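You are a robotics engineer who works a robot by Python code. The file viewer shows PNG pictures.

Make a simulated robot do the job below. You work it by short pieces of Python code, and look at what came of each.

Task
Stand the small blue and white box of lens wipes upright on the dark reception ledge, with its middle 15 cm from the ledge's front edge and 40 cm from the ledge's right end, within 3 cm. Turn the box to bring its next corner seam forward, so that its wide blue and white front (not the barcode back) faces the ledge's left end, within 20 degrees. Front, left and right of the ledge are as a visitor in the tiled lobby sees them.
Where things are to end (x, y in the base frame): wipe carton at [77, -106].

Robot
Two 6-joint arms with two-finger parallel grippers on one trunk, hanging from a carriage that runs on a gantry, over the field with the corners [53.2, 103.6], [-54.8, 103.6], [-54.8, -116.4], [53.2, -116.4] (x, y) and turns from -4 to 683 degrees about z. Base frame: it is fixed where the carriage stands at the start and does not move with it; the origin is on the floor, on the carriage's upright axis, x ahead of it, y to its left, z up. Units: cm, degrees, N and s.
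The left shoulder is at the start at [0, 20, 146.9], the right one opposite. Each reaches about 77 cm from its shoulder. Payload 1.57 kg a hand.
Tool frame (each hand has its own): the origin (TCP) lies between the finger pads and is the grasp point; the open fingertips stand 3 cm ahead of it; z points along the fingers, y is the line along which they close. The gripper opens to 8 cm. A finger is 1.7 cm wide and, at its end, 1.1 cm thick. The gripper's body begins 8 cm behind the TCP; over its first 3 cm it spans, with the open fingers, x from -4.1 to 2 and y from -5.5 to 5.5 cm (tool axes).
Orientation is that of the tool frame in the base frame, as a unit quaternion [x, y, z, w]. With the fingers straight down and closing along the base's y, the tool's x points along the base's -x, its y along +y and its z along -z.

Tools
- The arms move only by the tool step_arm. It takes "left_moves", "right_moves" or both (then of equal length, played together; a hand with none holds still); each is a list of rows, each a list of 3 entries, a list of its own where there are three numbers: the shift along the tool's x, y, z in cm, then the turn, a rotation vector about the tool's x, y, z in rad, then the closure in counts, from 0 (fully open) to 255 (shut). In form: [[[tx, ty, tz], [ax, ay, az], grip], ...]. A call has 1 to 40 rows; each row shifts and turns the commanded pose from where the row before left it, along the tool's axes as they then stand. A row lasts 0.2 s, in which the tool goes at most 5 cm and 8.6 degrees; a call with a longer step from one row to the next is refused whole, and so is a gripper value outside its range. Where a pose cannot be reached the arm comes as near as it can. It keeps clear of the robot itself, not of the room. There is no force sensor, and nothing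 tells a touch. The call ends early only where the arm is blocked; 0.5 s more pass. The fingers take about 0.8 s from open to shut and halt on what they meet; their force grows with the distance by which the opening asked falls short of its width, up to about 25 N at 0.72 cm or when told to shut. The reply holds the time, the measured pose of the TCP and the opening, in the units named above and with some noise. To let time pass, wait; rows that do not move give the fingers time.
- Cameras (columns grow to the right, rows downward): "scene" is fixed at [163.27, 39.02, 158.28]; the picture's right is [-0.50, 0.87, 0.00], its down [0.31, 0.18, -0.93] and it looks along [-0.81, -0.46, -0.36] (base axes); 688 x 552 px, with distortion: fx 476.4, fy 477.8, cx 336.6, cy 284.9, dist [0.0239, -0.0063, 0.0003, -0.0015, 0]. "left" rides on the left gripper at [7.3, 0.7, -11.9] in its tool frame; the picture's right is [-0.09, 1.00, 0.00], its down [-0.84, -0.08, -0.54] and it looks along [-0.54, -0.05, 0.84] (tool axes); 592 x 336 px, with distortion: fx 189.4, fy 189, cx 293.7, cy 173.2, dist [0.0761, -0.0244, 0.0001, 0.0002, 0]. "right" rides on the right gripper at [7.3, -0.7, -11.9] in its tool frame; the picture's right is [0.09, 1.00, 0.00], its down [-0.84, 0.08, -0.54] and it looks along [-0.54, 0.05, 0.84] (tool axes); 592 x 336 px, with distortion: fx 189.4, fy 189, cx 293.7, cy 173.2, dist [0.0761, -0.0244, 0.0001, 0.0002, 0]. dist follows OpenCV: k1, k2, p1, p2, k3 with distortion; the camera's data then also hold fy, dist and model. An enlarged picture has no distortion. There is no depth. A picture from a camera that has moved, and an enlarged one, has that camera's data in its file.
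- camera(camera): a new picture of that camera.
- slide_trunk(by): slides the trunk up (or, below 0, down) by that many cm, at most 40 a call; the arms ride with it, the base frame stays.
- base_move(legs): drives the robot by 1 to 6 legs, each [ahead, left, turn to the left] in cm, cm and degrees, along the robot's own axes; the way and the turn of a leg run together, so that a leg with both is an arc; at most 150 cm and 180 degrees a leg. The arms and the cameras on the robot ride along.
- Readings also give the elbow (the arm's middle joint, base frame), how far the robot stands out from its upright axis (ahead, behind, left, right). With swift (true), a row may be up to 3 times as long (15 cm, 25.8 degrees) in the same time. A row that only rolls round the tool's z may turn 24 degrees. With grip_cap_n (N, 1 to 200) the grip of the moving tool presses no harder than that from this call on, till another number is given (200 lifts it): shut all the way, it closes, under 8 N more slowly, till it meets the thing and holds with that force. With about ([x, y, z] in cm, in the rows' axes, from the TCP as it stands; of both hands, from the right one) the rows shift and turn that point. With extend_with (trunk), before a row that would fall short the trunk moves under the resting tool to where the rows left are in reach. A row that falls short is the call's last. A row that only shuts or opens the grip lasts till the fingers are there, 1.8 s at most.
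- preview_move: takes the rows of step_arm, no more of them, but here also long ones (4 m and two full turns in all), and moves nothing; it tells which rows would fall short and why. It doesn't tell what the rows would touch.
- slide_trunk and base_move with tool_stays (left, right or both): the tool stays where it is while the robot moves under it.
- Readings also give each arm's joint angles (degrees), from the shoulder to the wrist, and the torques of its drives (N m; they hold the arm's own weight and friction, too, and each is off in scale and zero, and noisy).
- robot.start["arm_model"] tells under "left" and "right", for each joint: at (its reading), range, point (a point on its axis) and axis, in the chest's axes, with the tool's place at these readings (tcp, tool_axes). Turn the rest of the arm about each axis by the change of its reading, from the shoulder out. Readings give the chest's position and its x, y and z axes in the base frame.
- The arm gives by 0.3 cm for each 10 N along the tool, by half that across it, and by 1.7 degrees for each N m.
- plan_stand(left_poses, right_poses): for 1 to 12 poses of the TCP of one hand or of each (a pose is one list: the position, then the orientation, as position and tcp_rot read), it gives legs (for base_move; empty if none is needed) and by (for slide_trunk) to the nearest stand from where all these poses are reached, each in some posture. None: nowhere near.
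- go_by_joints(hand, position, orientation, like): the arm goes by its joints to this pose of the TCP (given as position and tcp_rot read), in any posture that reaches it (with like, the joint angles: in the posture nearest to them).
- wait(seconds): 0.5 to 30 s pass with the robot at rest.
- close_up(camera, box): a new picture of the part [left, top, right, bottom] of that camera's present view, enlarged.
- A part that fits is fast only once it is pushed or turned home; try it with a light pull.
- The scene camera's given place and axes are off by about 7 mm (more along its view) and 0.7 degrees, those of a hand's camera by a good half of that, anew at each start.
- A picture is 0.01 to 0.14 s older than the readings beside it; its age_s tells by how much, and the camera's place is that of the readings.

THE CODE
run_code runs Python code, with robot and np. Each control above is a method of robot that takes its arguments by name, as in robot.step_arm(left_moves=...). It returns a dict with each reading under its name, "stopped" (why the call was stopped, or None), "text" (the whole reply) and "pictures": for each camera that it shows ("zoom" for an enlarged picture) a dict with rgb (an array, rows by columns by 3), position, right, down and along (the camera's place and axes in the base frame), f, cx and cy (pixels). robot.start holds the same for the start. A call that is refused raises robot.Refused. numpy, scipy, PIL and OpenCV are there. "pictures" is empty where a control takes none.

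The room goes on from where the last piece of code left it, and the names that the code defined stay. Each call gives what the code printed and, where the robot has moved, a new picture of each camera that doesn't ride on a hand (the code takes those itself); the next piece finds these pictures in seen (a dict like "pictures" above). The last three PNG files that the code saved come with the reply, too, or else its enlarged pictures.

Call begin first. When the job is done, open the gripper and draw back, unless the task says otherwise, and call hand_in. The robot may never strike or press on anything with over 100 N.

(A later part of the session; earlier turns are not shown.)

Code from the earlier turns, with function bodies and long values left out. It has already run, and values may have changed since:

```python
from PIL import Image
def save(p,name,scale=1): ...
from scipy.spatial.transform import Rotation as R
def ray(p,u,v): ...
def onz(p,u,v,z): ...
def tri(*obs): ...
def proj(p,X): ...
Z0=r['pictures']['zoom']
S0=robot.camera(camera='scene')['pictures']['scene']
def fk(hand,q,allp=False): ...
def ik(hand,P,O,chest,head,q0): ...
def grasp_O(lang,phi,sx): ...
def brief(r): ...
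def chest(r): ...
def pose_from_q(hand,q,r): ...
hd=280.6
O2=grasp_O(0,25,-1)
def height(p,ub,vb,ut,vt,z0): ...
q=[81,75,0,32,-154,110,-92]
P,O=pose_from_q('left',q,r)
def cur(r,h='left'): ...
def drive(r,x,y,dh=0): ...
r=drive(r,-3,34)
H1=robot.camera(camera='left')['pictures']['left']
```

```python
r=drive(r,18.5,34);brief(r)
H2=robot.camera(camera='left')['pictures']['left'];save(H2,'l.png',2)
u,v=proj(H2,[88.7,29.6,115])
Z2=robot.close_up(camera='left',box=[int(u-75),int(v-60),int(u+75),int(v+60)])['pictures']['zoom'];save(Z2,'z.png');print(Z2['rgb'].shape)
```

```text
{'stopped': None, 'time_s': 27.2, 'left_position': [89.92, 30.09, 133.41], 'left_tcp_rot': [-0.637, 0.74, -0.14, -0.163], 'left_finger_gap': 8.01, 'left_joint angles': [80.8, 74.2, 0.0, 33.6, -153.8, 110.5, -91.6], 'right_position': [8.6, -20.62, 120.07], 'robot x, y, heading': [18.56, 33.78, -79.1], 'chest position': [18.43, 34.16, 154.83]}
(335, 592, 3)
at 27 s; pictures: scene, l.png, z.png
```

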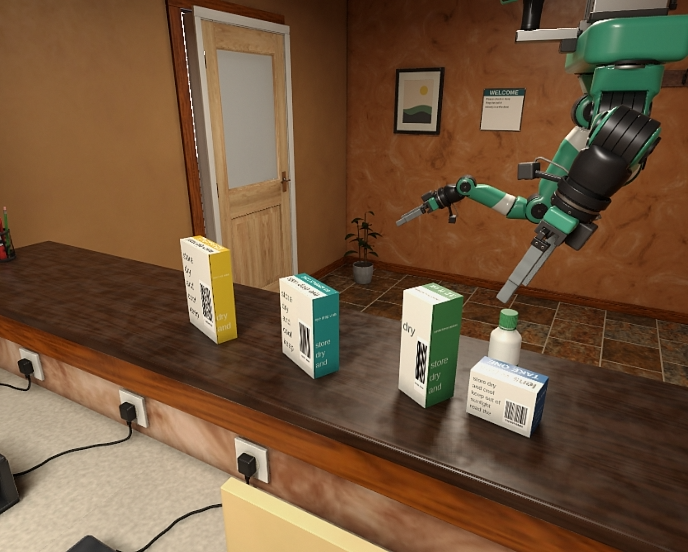

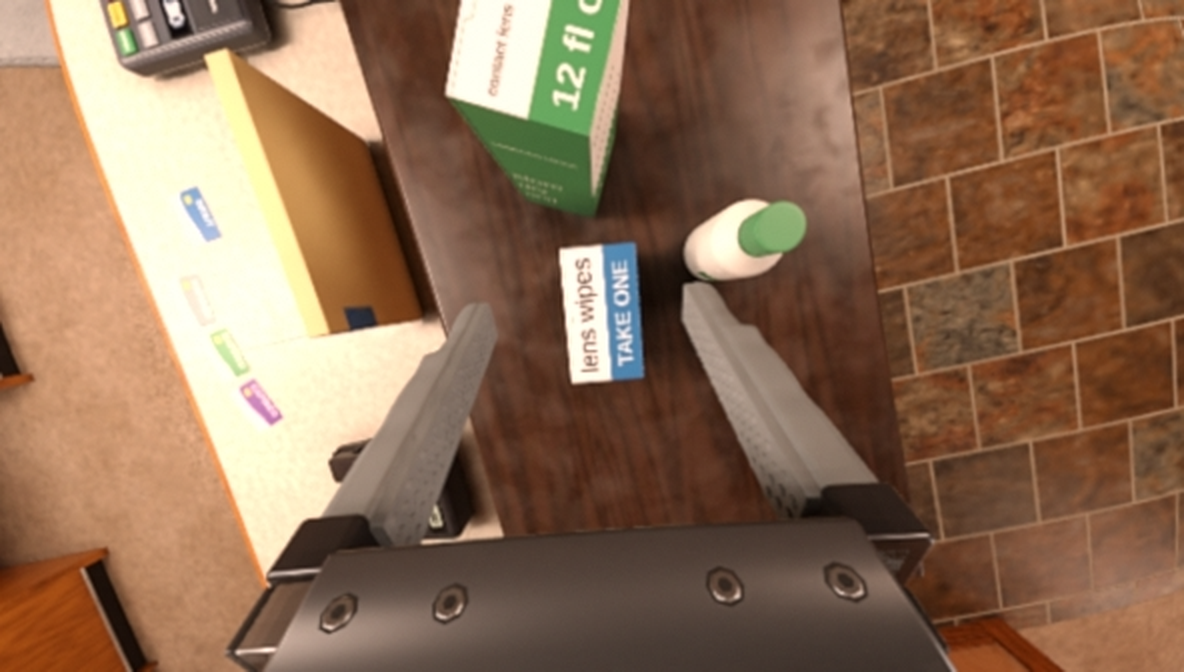

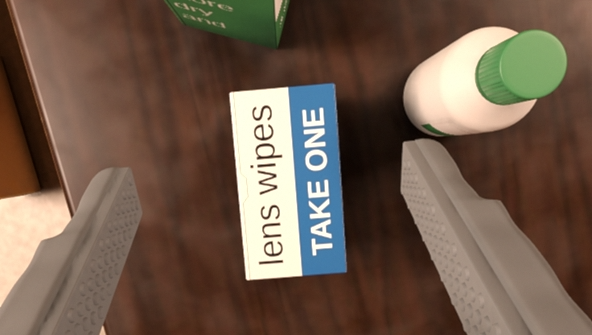

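```python
cs=[]
for (a,b,c) in [((229.5,92.5),(226,273),(306/2,320/2)),((246.5,280),(456,352),(329/2,449/2)),((347,272),(494,297),None),((334.5,83.5),(275,226),None)]:
    X,e=tri((Z2,*a),(Z0,*b));print(X,e, tri((Z2,*a),(H1,*c)) if c else '');cs.append(X)
cs=np.array(cs);print(cs.mean(0))
for z in (114.5,115,115.5):
    c2=np.array([onz(Z2,*a,z) for a in [(229.5,92.5),(246.5,280),(347,272),(334.5,83.5)]])
    l=(c2[1]-c2[0]+c2[2]-c2[3])/2;w=(c2[0]-c2[3]+c2[1]-c2[2])/2
    print(z,c2.mean(0).round(2),np.linalg.norm(l).round(2),np.linalg.norm(w).round(2),np.degrees(np.arctan2(l[1],l[0])).round(1),np.degrees(np.arctan2(w[1],w[0])).round(1))
print('green bottom',tri((Z2,278,47),(Z0,167,365)),tri((H2,594/2,216/2),(H1,391/2,274/2)))
print('green top',tri((H2,446/2,95/2),(Z0,100,50)))
print('edge',[onz(H2,u/2,v/2,106.5).round(1) for u,v in [(843,10),(870,240),(905,480)]],[onz(H1,u/2,v/2,106.5).round(1) for u,v in [(590,10),(640,250),(700,500)]])
```

```text
[ 91.71  24.19 116.05] [0.33, 0.33] (array([ 91.62,  24.65, 116.65]), [0.05, 0.05])
[ 93.37  35.04 116.22] [0.37, 0.37] (array([ 93.24,  35.4 , 116.76]), [0.1, 0.1])
[ 87.44  35.89 116.16] [0.39, 0.39] 
[ 85.77  25.12 116.01] [0.33, 0.33] 
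[ 89.5725  30.06   116.11  ]
114.5 [ 89.54  30.53 114.5 ] 11.56 6.32 81.4 -8.6
115 [ 89.53  30.5  115.  ] 11.39 6.23 81.4 -8.6
115.5 [ 89.53  30.47 115.5 ] 11.21 6.13 81.4 -8.6
green bottom (array([ 88.21,  20.88, 107.57]), [0.26, 0.26]) (array([ 88.24,  21.26, 108.32]), [0.04, 0.04])
green top (array([ 94.33,  17.68, 127.46]), [0.22, 0.22])
edge [array([ 62.4,   9.3, 106.5]), array([ 62.4,  29.9, 106.5]), array([ 62.5,  55.5, 106.5])] [array([ 63.1,   2.5, 106.5]), array([ 63. ,  24.7, 106.5]), array([ 62.5,  53.1, 106.5])]
at 27 s; pictures: none, as the robot has not moved
```

```python
def rows_to(r,P,O,grip,step=2.0,astep=4.0,h='left'):
    p0,o0=cur(r,h);P=np.array(P,float)
    rv=R.from_matrix(o0.T@O).as_rotvec()
    n=max(1,int(np.ceil(max(np.linalg.norm(P-p0)/step,np.degrees(np.linalg.norm(rv))/astep))))
    rows=[];o=o0.copy()
    for i in range(n):
        rows.append([(o.T@((P-p0)/n)).round(4).tolist(),(rv/n).round(5).tolist(),grip]);o=o@R.from_rotvec(rv/n).as_matrix()
    return rows
def move(r,P,O,grip,step=2.0,**k):
    rr=robot.step_arm(left_moves=rows_to(r,P,O,grip,step),**k)
    p,o=cur(rr);print('stop',rr['stopped'],'pos',p,'err',(p-np.array(P)).round(2),'ang',np.degrees(R.from_matrix(o@O.T).as_rotvec()).round(1),'gap',rr['left_finger_gap'],rr['left_joint angles'],rr['chest position'])
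    return rr
OG=grasp_O(81.4,25,-1)
r=robot.slide_trunk(by=-9.5);brief(r)
G=np.array([89.5,30.4,112.6])
print(robot.preview_move(left_moves=rows_to(r,G,OG,0))['text'])
r=move(r,G+[0,0,9.5],OG,0)
H3=robot.camera(camera='left')['pictures']['left'];save(H3,'l.png',2)
Z3=robot.close_up(camera='left',box=[190,90,400,260])['pictures']['zoom'];save(Z3,'z.png',2)
```

```text
{'stopped': None, 'time_s': 29.0, 'left_position': [90.19, 30.12, 124.02], 'left_tcp_rot': [-0.637, 0.74, -0.14, -0.163], 'left_finger_gap': 8.01, 'left_joint angles': [80.8, 74.2, 0.0, 33.7, -153.8, 110.5, -91.6], 'right_position': [8.67, -20.74, 110.53], 'robot x, y, heading': [18.6, 33.78, -79.1], 'chest position': [18.46, 34.15, 145.36]}
every row is in reach
stop None pos [ 89.44  30.26 122.16] err [-0.06 -0.14  0.06] ang [ 0.2 -0.   0. ] gap 8.01 [81.1, 69.2, 0.0, 40.3, -153.5, 112.1, -91.0] [18.46, 34.15, 145.36]
at 30 s; pictures: scene, l.png, z.png
```

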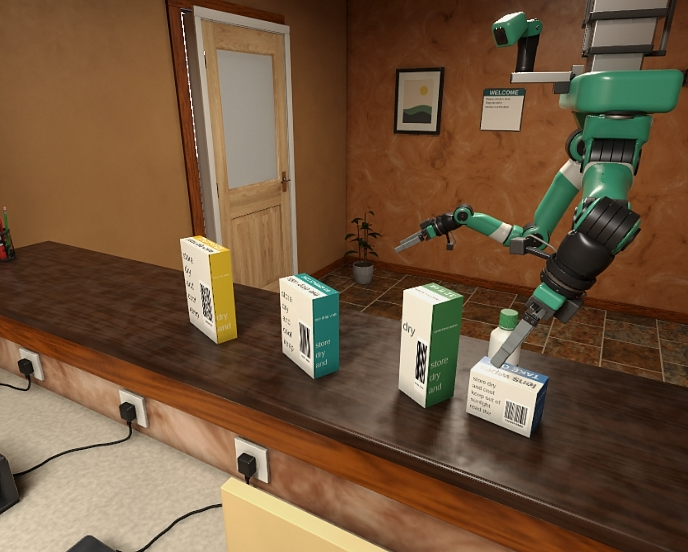

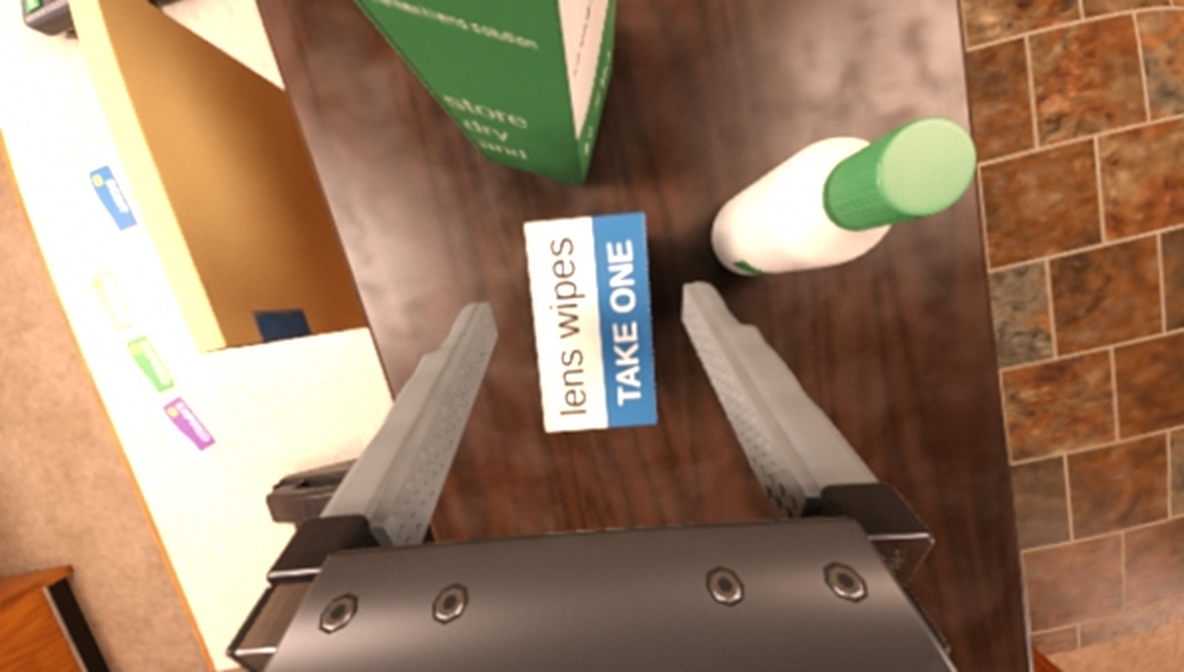

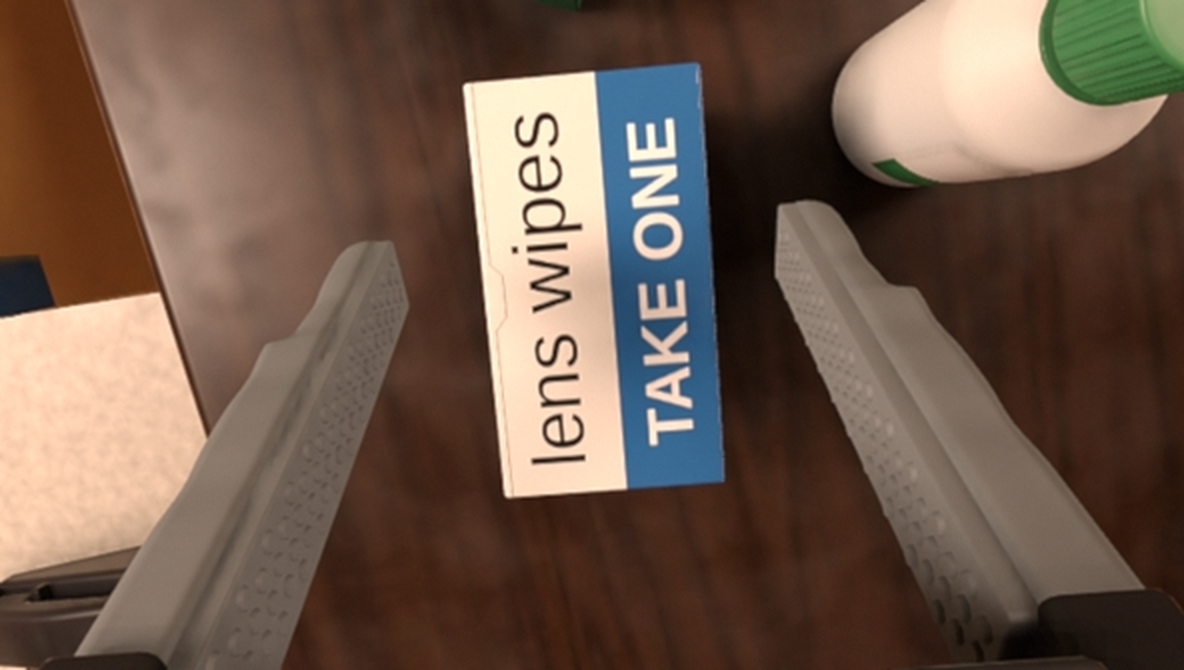

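```python
A2=[(229.5,92.5),(246.5,280),(347,272),(334.5,83.5)];A3=[(463/2,84/2),(505/2,498/2),(724/2,481/2),(699/2,63/2)]
for a,b in zip(A2,A3): print(tri((Z2,*a),(Z3,*b)))
for z in (116,116.5):
    c2=np.array([onz(Z3,*a,z) for a in A3])
    l=(c2[1]-c2[0]+c2[2]-c2[3])/2;w=(c2[0]-c2[3]+c2[1]-c2[2])/2
    print(z,c2.mean(0).round(2),np.linalg.norm(l).round(2),np.linalg.norm(w).round(2),np.degrees(np.arctan2(l[1],l[0])).round(1),np.degrees(np.arctan2(w[1],w[0])).round(1))
p,o=cur(r)
for s in (1,-1):
  for x in (.6,-.6):
    print(proj(Z3,p+o@[x,4*s,3])*2)
```

```text
(array([ 91.75,  24.3 , 114.55]), [0.05, 0.05])
(array([ 93.4 ,  35.69, 115.18]), [0.07, 0.07])
(array([ 87.28,  36.39, 115.72]), [0.06, 0.06])
(array([ 85.69,  25.52, 116.3 ]), [0.07, 0.07])
116 [ 89.37  30.46 116.  ] 10.96 5.98 81.3 -8.4
116.5 [ 89.34  30.41 116.5 ] 10.68 5.83 81.3 -8.4
[772.30365354 195.07298896]
[770.09550716 246.7628785 ]
[393.79262727 227.71430895]
[406.27227162 276.9203773 ]
at 30 s; pictures: none, as the robot has not moved
```

```python
G=np.array([89.4,30.4,112.6])
r=move(r,G+[0,0,6.0],OG,0,step=1)
H4=robot.camera(camera='left')['pictures']['left'];save(H4,'l.png',2)
Zs=robot.close_up(camera='scene',box=[420,260,620,450])['pictures']['zoom'];save(Zs,'z.png')
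```

```text
stop None pos [ 89.28  30.39 118.58] err [-0.12 -0.01 -0.02] ang [ 0.2 -0.   0. ] gap 8.01 [81.2, 66.9, 0.0, 36.9, -154.4, 107.1, -93.7] [18.46, 34.15, 145.36]
at 31 s; pictures: scene, l.png, z.png
```

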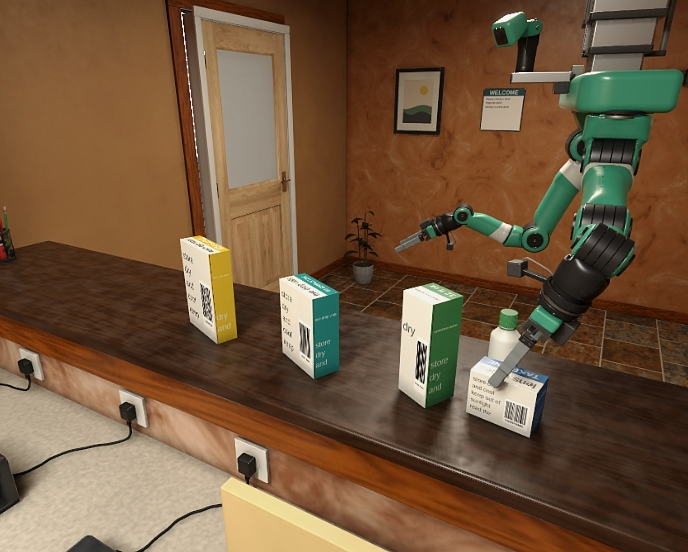

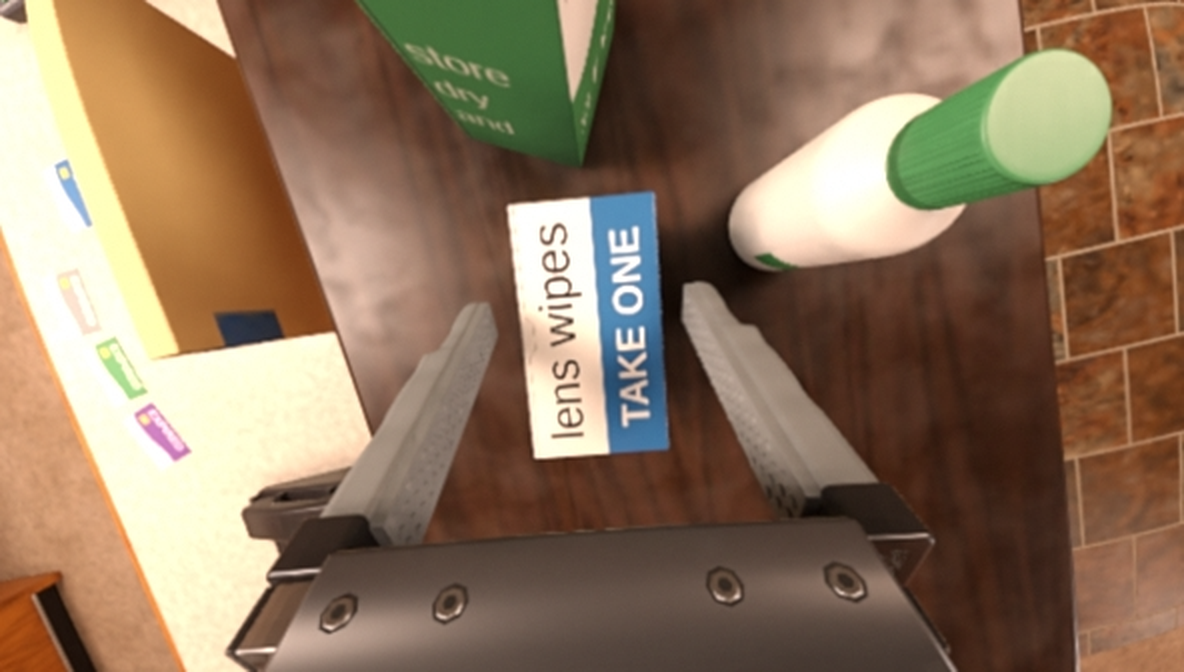

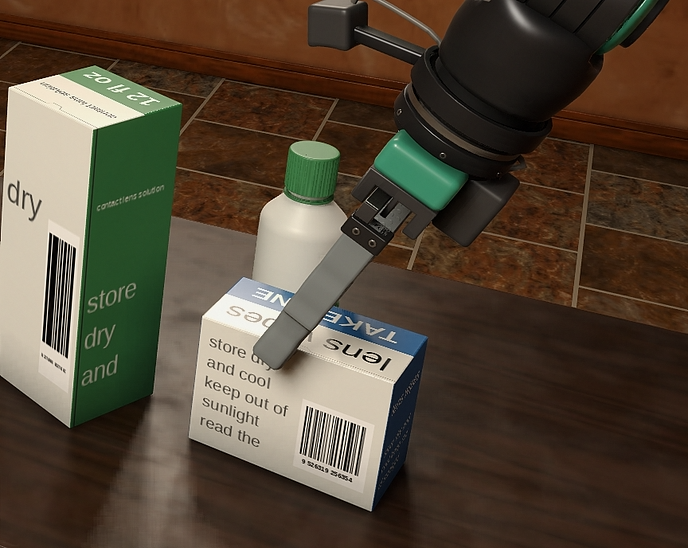

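```python
G=np.array([89.4,30.4,112.8])
r=move(r,G,OG,0,step=1)
H5=robot.camera(camera='left')['pictures']['left'];save(H5,'l0.png',2)
if r['stopped'] is None:
    r=robot.step_arm(left_moves=[[[0,0,0],[0,0,0],255]]*3,grip_cap_n=12);brief(r)
    r=robot.wait(seconds=0.7);brief(r)
H6=robot.camera(camera='left')['pictures']['left'];save(H6,'l.png',2)
Zs=robot.close_up(camera='scene',box=[420,260,620,450])['pictures']['zoom'];save(Zs,'z.png')
PG,OGm=cur(r)
```

```text
stop None pos [ 89.32  30.43 112.64] err [-0.08  0.03 -0.16] ang [-0.5  0.  -0.1] gap 8.01 [81.5, 68.0, 0.0, 20.0, -155.1, 92.8, -100.8] [18.46, 34.15, 145.36]
{'stopped': None, 'time_s': 35.1, 'left_position': [89.32, 30.43, 112.64], 'left_tcp_rot': [-0.635, 0.74, -0.144, -0.166], 'left_finger_gap': 5.91, 'left_joint angles': [81.4, 68.0, 0.0, 20.0, -155.1, 92.8, -100.8], 'right_position': [8.67, -20.73, 110.48], 'robot x, y, heading': [18.6, 33.78, -79.1], 'chest position': [18.46, 34.15, 145.36]}
{'stopped': None, 'time_s': 35.8, 'left_position': [89.32, 30.43, 112.64], 'left_tcp_rot': [-0.635, 0.74, -0.144, -0.166], 'left_finger_gap': 5.87, 'left_joint angles': [81.4, 68.0, 0.0, 20.0, -155.1, 92.8, -100.8], 'right_position': [8.67, -20.73, 110.48], 'robot x, y, heading': [18.6, 33.78, -79.1], 'chest position': [18.46, 34.15, 145.36]}
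at 36 s; pictures: scene, l0.png, l.png, z.png
```

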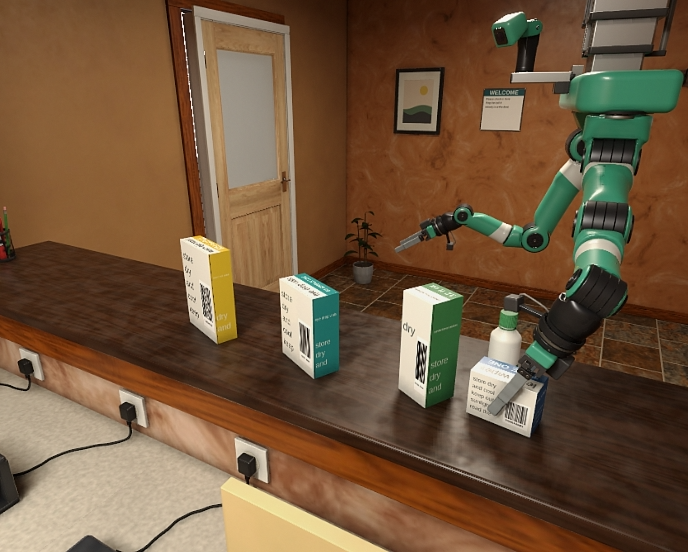

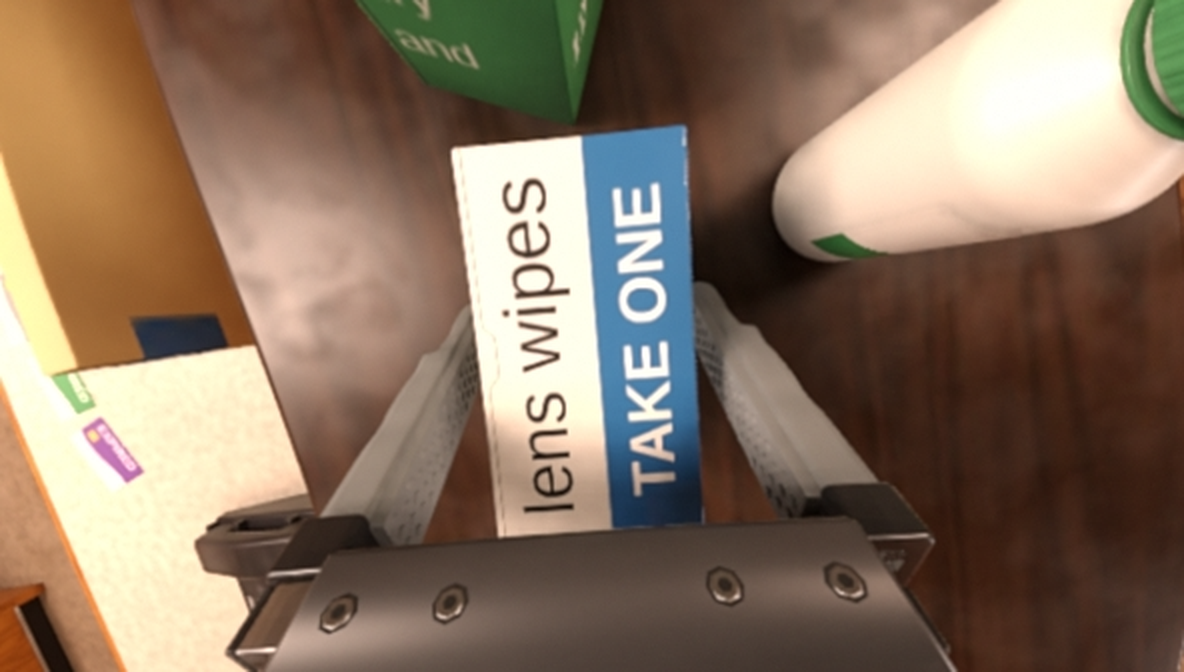

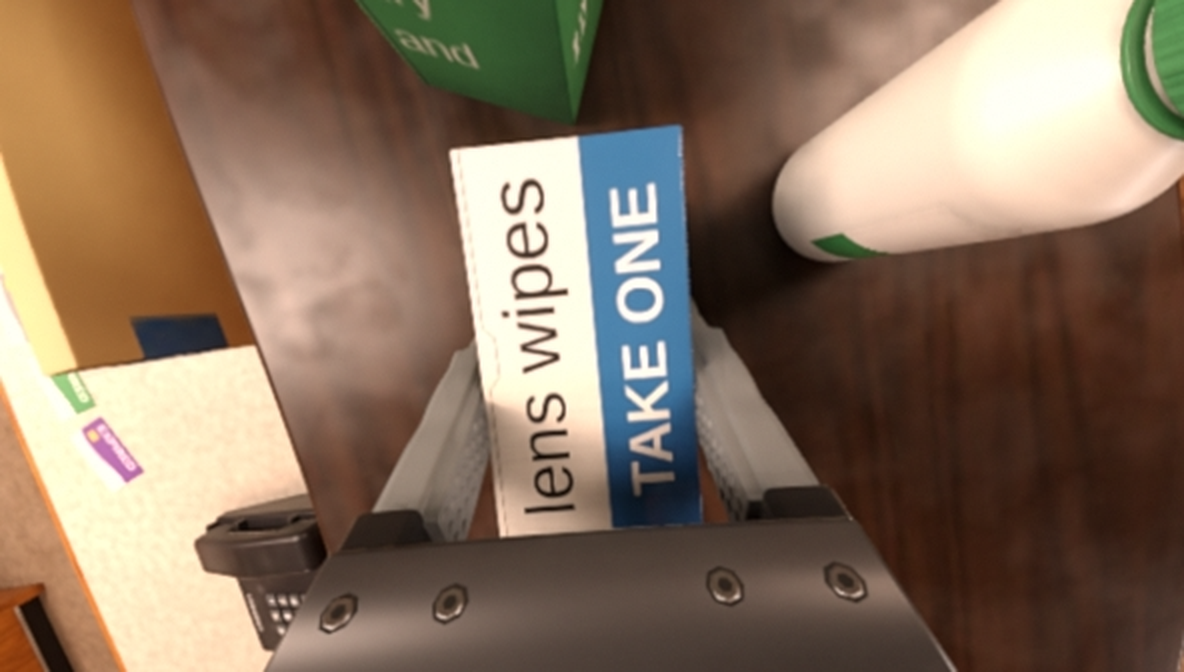

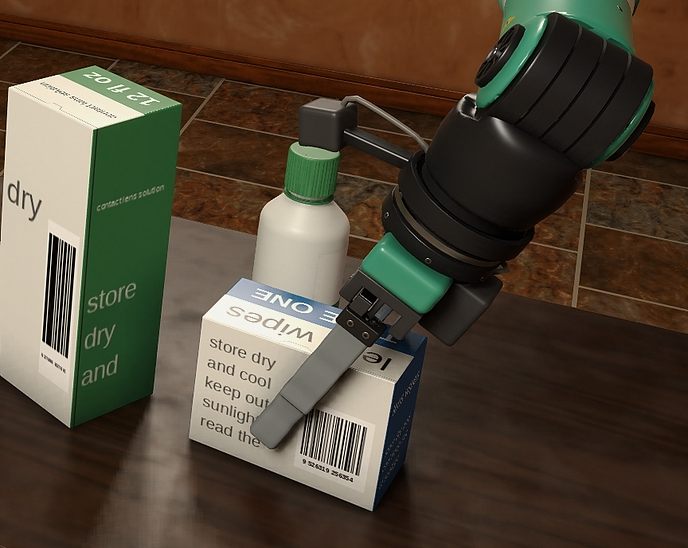

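```python
r=move(r,PG+[0,0,4],OG,255,step=0.7)
H7=robot.camera(camera='left')['pictures']['left'];save(H7,'l.png',2)
Zs=robot.close_up(camera='scene',box=[420,260,620,450])['pictures']['zoom'];save(Zs,'z.png')
```

```text
stop None pos [ 89.47  30.39 116.64] err [ 0.15 -0.04  0.  ] ang [ 0.2  0.1 -0.2] gap 5.87 [81.2, 66.4, 0.0, 33.6, -154.9, 103.7, -95.4] [18.46, 34.15, 145.36]
at 38 s; pictures: scene, l.png, z.png
```

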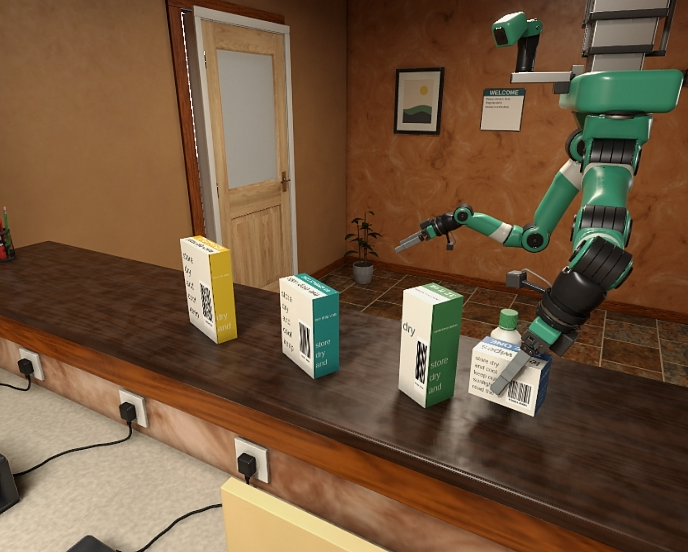

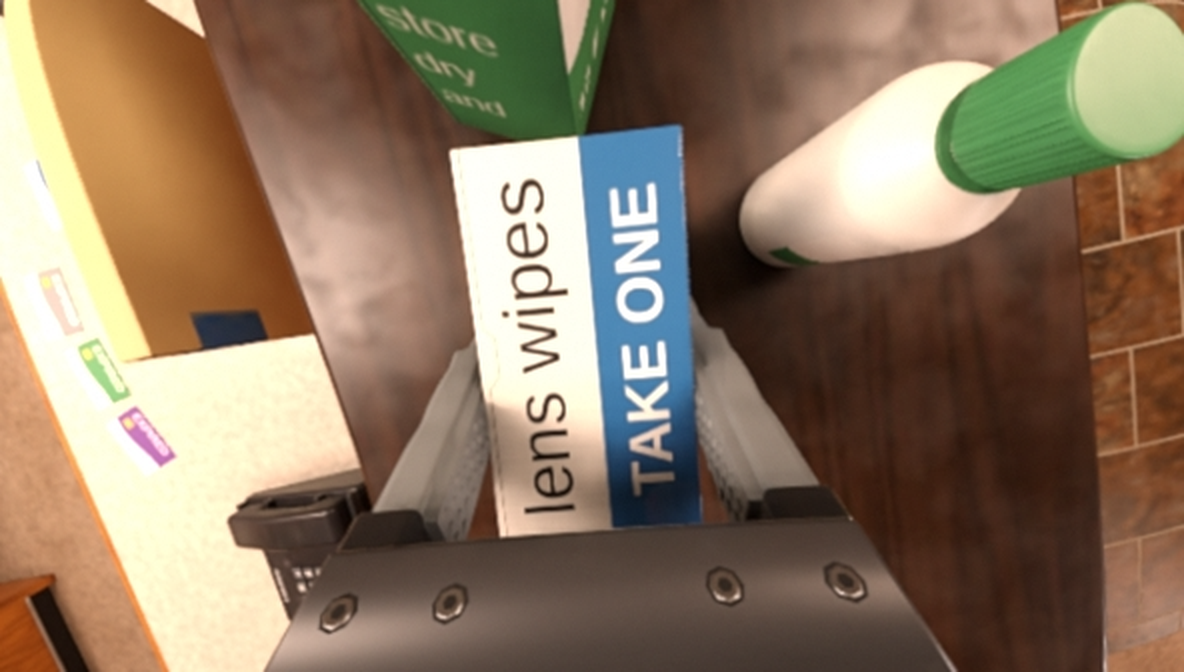

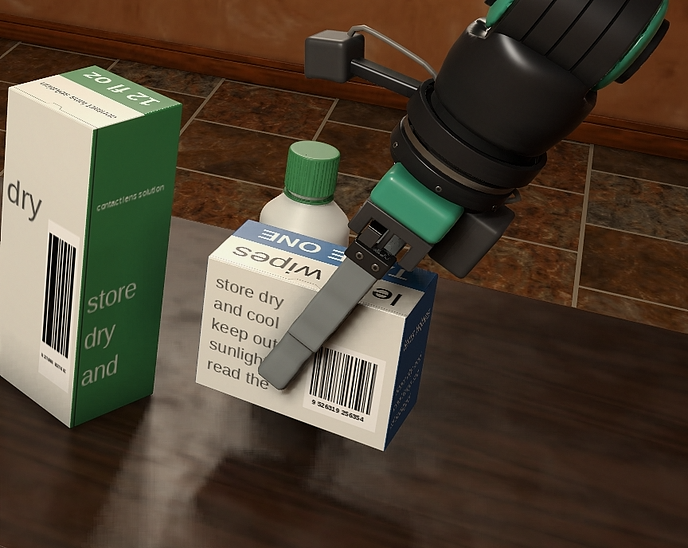

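```python
r=move(r,[90.3,31.5,124],OG,255,step=1.2)
r=robot.slide_trunk(by=9.5);brief(r)
if r['stopped'] is None and r['left_position'][2]>132:
    r=drive(r,-6,34);brief(r)
H8=robot.camera(camera='left')['pictures']['left'];save(H8,'l.png',2)
```

```text
stop None pos [ 90.31  31.7  123.97] err [ 0.01  0.2  -0.03] ang [ 0.2  0.1 -0.2] gap 5.87 [82.4, 76.5, 0.0, 28.4, -154.3, 108.6, -94.4] [18.45, 34.15, 145.36]
{'stopped': None, 'time_s': 41.1, 'left_position': [90.38, 31.55, 133.39], 'left_tcp_rot': [-0.636, 0.741, -0.139, -0.165], 'left_finger_gap': 5.87, 'left_joint angles': [82.5, 76.8, 0.0, 28.4, -154.3, 108.9, -94.3], 'right_position': [8.65, -20.72, 120.0], 'robot x, y, heading': [18.6, 33.78, -79.1], 'chest position': [18.49, 34.13, 154.69]}
{'stopped': None, 'time_s': 43.1, 'left_position': [65.67, 31.41, 133.49], 'left_tcp_rot': [-0.638, 0.74, -0.139, -0.165], 'left_finger_gap': 5.87, 'left_joint angles': [82.5, 77.1, 0.0, 27.8, -154.3, 108.7, -94.4], 'right_position': [-16.01, -20.98, 119.81], 'robot x, y, heading': [-6.42, 33.87, -78.9], 'chest position': [-6.24, 33.88, 154.65]}
at 43 s; pictures: scene, l.png
```

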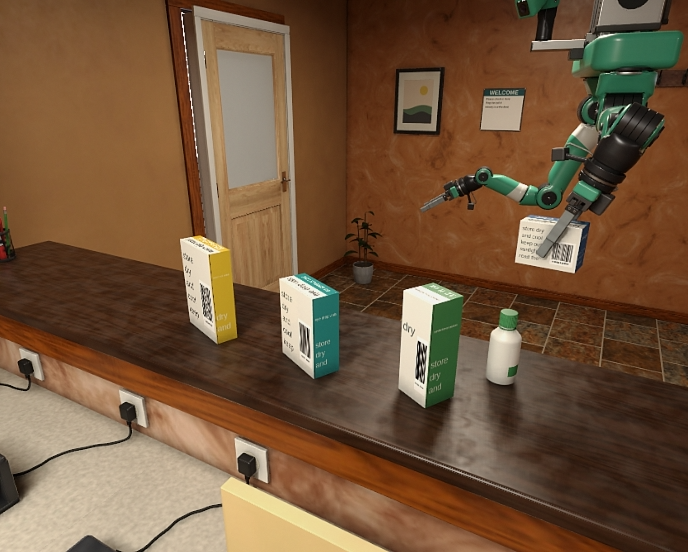

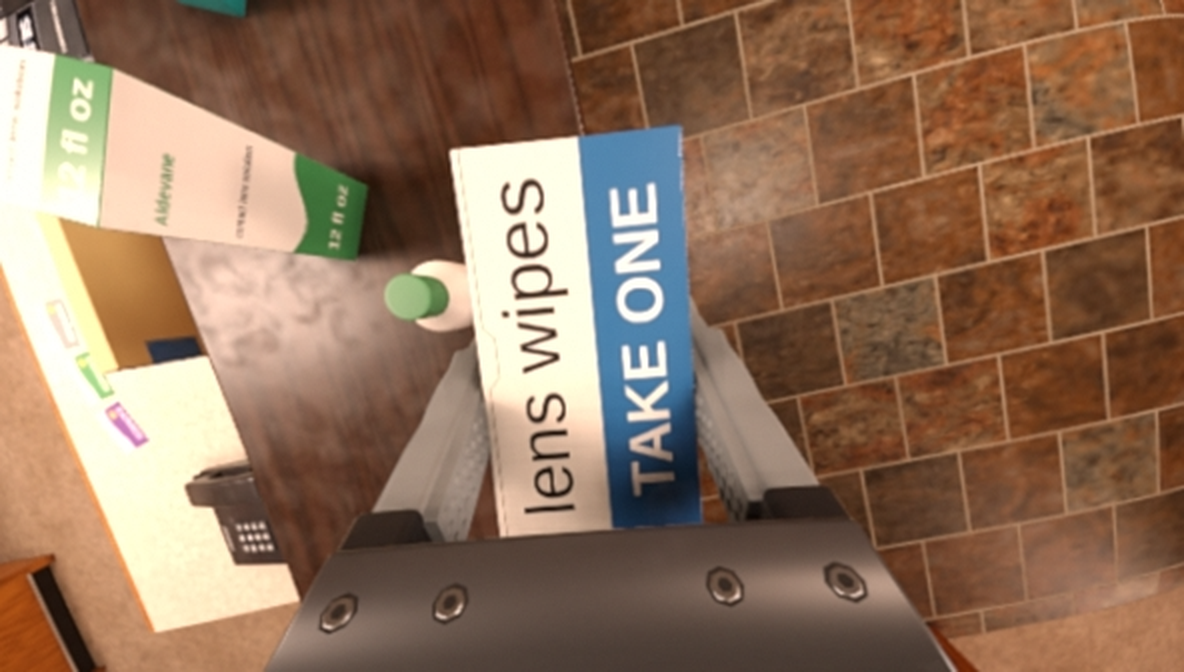

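```python
r=drive(r,-6,-57);brief(r)
c,A=chest(r);sh=c+A@np.array([0,19.96,0])
p0,o0=cur(r)
n=26;tot=-74.
poses=[]
for i in range(1,n+1):
    s=i/n; s=0.5*s+0.5*(3*s*s-2*s**3)
    Rz=R.from_euler('z',tot*s,degrees=True).as_matrix()
    Rz2=R.from_euler('z',-81.4*s,degrees=True).as_matrix()
    poses.append((sh+Rz@(p0-sh),Rz2@OG))
def rows_path(p,o,poses,grip):
    rows=[]
    for P,O in poses:
        rows.append([(o.T@(P-p)).round(4).tolist(),R.from_matrix(o.T@O).as_rotvec().round(5).tolist(),grip]);p,o=P,O
    return rows
rows=rows_path(p0,o0,poses,255)
pv=robot.preview_move(left_moves=rows)['text'];print(pv,poses[-1][0])
if 'every row is in reach' in pv:
    r=robot.step_arm(left_moves=rows);brief(r)
H9=robot.camera(camera='left')['pictures']['left'];save(H9,'l.png',2)
```

```text
{'stopped': None, 'time_s': 47.7, 'left_position': [66.14, -57.45, 133.45], 'left_tcp_rot': [-0.64, 0.738, -0.14, -0.164], 'left_finger_gap': 5.87, 'left_joint angles': [82.5, 77.1, 0.0, 27.9, -154.3, 108.7, -94.4], 'right_position': [-15.24, -110.51, 119.92], 'robot x, y, heading': [-5.71, -55.59, -78.8], 'chest position': [-5.72, -55.48, 154.61]}
left hand would fall short: row 17, 22 (row 17: the arm is stretched; short by 3.2 cm and 4.0 degrees; no clear posture reaches the last pose from here; it does with the tool turned by [-14.0, 0.0, 6.0] degrees about the base axes; with extend_with the robot looks for a place from which the rows are in reach) [  22.59975385 -103.44557819  133.45      ]
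at 48 s; pictures: scene, l.png
```

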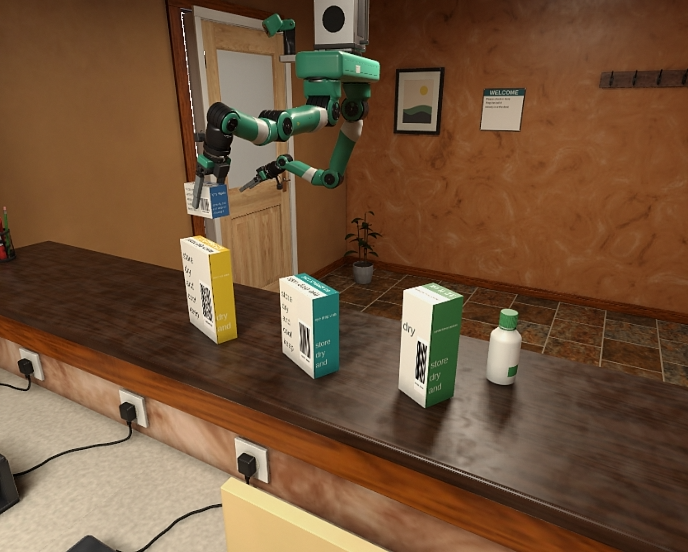

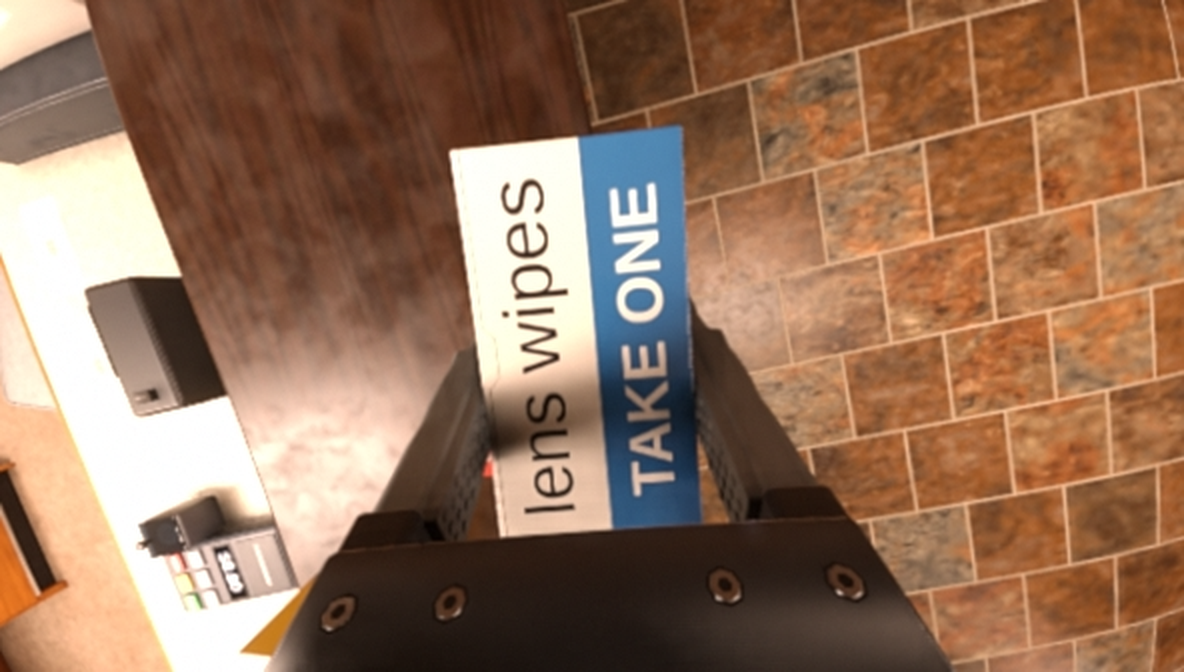

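```python
w0=p0-22.5*OG[:,2]
poses=[]
for i in range(1,n+1):
    s=i/n; s=0.5*s+0.5*(3*s*s-2*s**3)
    Rz=R.from_euler('z',tot*s,degrees=True).as_matrix()
    Oi=R.from_euler('z',-81.4*s,degrees=True).as_matrix()@OG
    d=Rz@(w0-sh);d[:2]*=1-0.008*s
    poses.append((sh+d+22.5*Oi[:,2],Oi))
hd=np.degrees(np.arctan2(A[1,0],A[0,0]))
print(ik('left',*poses[-1],c,hd,[8,75,0,30,-155,108,-100]))
rows=rows_path(p0,o0,poses,255)
pv=robot.preview_move(left_moves=rows)['text'];print(pv,poses[-1][0])
if 'every row is in reach' in pv:
    r=robot.step_arm(left_moves=rows);brief(r)
H9=robot.camera(camera='left')['pictures']['left'];save(H9,'l.png',2)
Image.fromarray(robot.camera(camera='right')['pictures']['right']['rgb'][::-1,::-1]).resize((1184,672)).save('r.png')
```

```text
(array([   8.40067591,   74.17025037,    0.        ,   34.29858206,
       -153.96546797,  115.        ,  -99.93669183]), np.float64(0.011232414044115886), np.float64(6.849631972727366e-12))
every row is in reach [  22.37512618 -101.81556824  133.45      ]
{'stopped': None, 'time_s': 53.5, 'left_position': [22.4, -101.67, 133.37], 'left_tcp_rot': [0.0, 0.976, 0.0, -0.218], 'left_finger_gap': 5.87, 'left_joint angles': [8.6, 74.3, 0.0, 33.9, -153.8, 114.9, -100.2], 'right_position': [-15.22, -110.33, 120.04], 'robot x, y, heading': [-5.7, -55.56, -78.8], 'chest position': [-5.71, -55.43, 154.61]}
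at 54 s; pictures: scene, l.png, r.png
```

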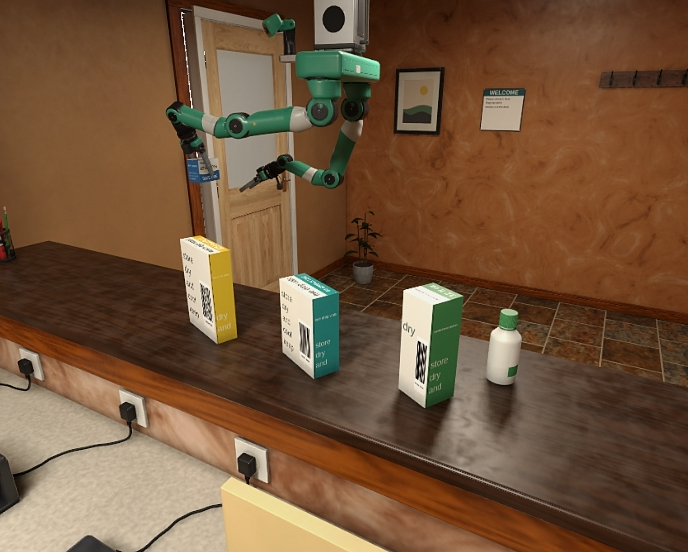

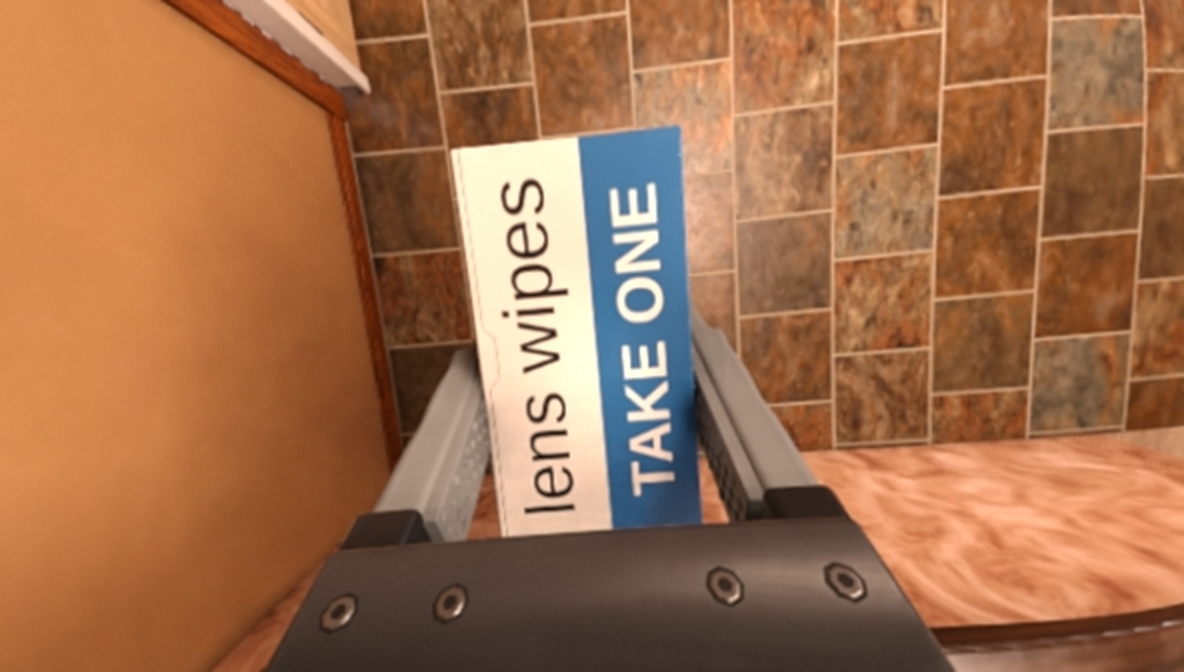

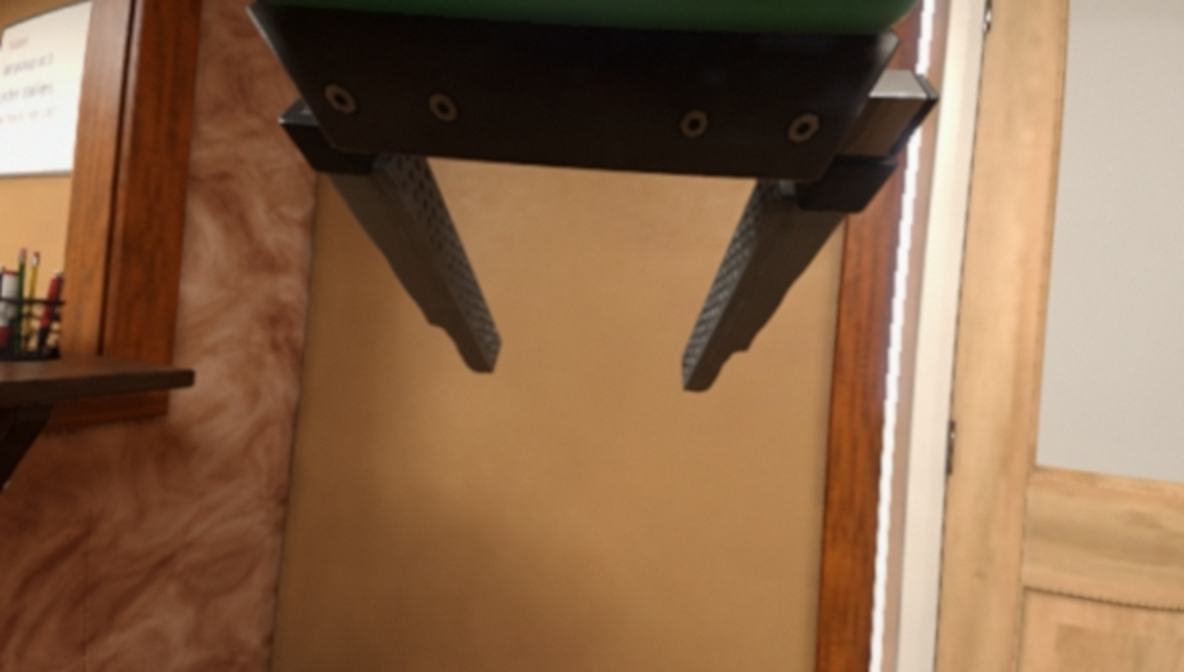

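```python
print('cup',onz(S0,5,261,107.7),'corner',onz(S0,50,241,107.7))
r=drive(r,30,-59.5);brief(r)
H10=robot.camera(camera='left')['pictures']['left'];save(H10,'l0.png',2)
r=drive(r,48.8,-59.8);brief(r)
H11=robot.camera(camera='left')['pictures']['left'];save(H11,'l.png',2)
Zs=robot.close_up(camera='scene',box=[0,140,220,316])['pictures']['zoom'];save(Zs,'z.png')
```

```text
cup [  85.92916033 -132.4883336   107.7       ] corner [  64.35752787 -143.32130196  107.7       ]
{'stopped': None, 'time_s': 55.9, 'left_position': [58.33, -105.8, 133.44], 'left_tcp_rot': [-0.001, 0.976, 0.0, -0.218], 'left_finger_gap': 5.87, 'left_joint angles': [8.6, 74.3, 0.0, 33.8, -153.9, 114.9, -100.2], 'right_position': [20.76, -114.38, 120.06], 'robot x, y, heading': [30.11, -59.6, -78.4], 'chest position': [30.04, -59.46, 154.58]}
{'stopped': None, 'time_s': 59.7, 'left_position': [77.16, -105.96, 133.31], 'left_tcp_rot': [-0.002, 0.976, 0.001, -0.219], 'left_finger_gap': 0.46, 'left_joint angles': [8.7, 74.1, 0.0, 34.2, -153.7, 115.1, -100.1], 'right_position': [39.54, -114.82, 119.99], 'robot x, y, heading': [48.44, -59.97, -78.4], 'chest position': [48.77, -59.88, 154.61]}
at 60 s; pictures: scene, l0.png, l.png, z.png
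```

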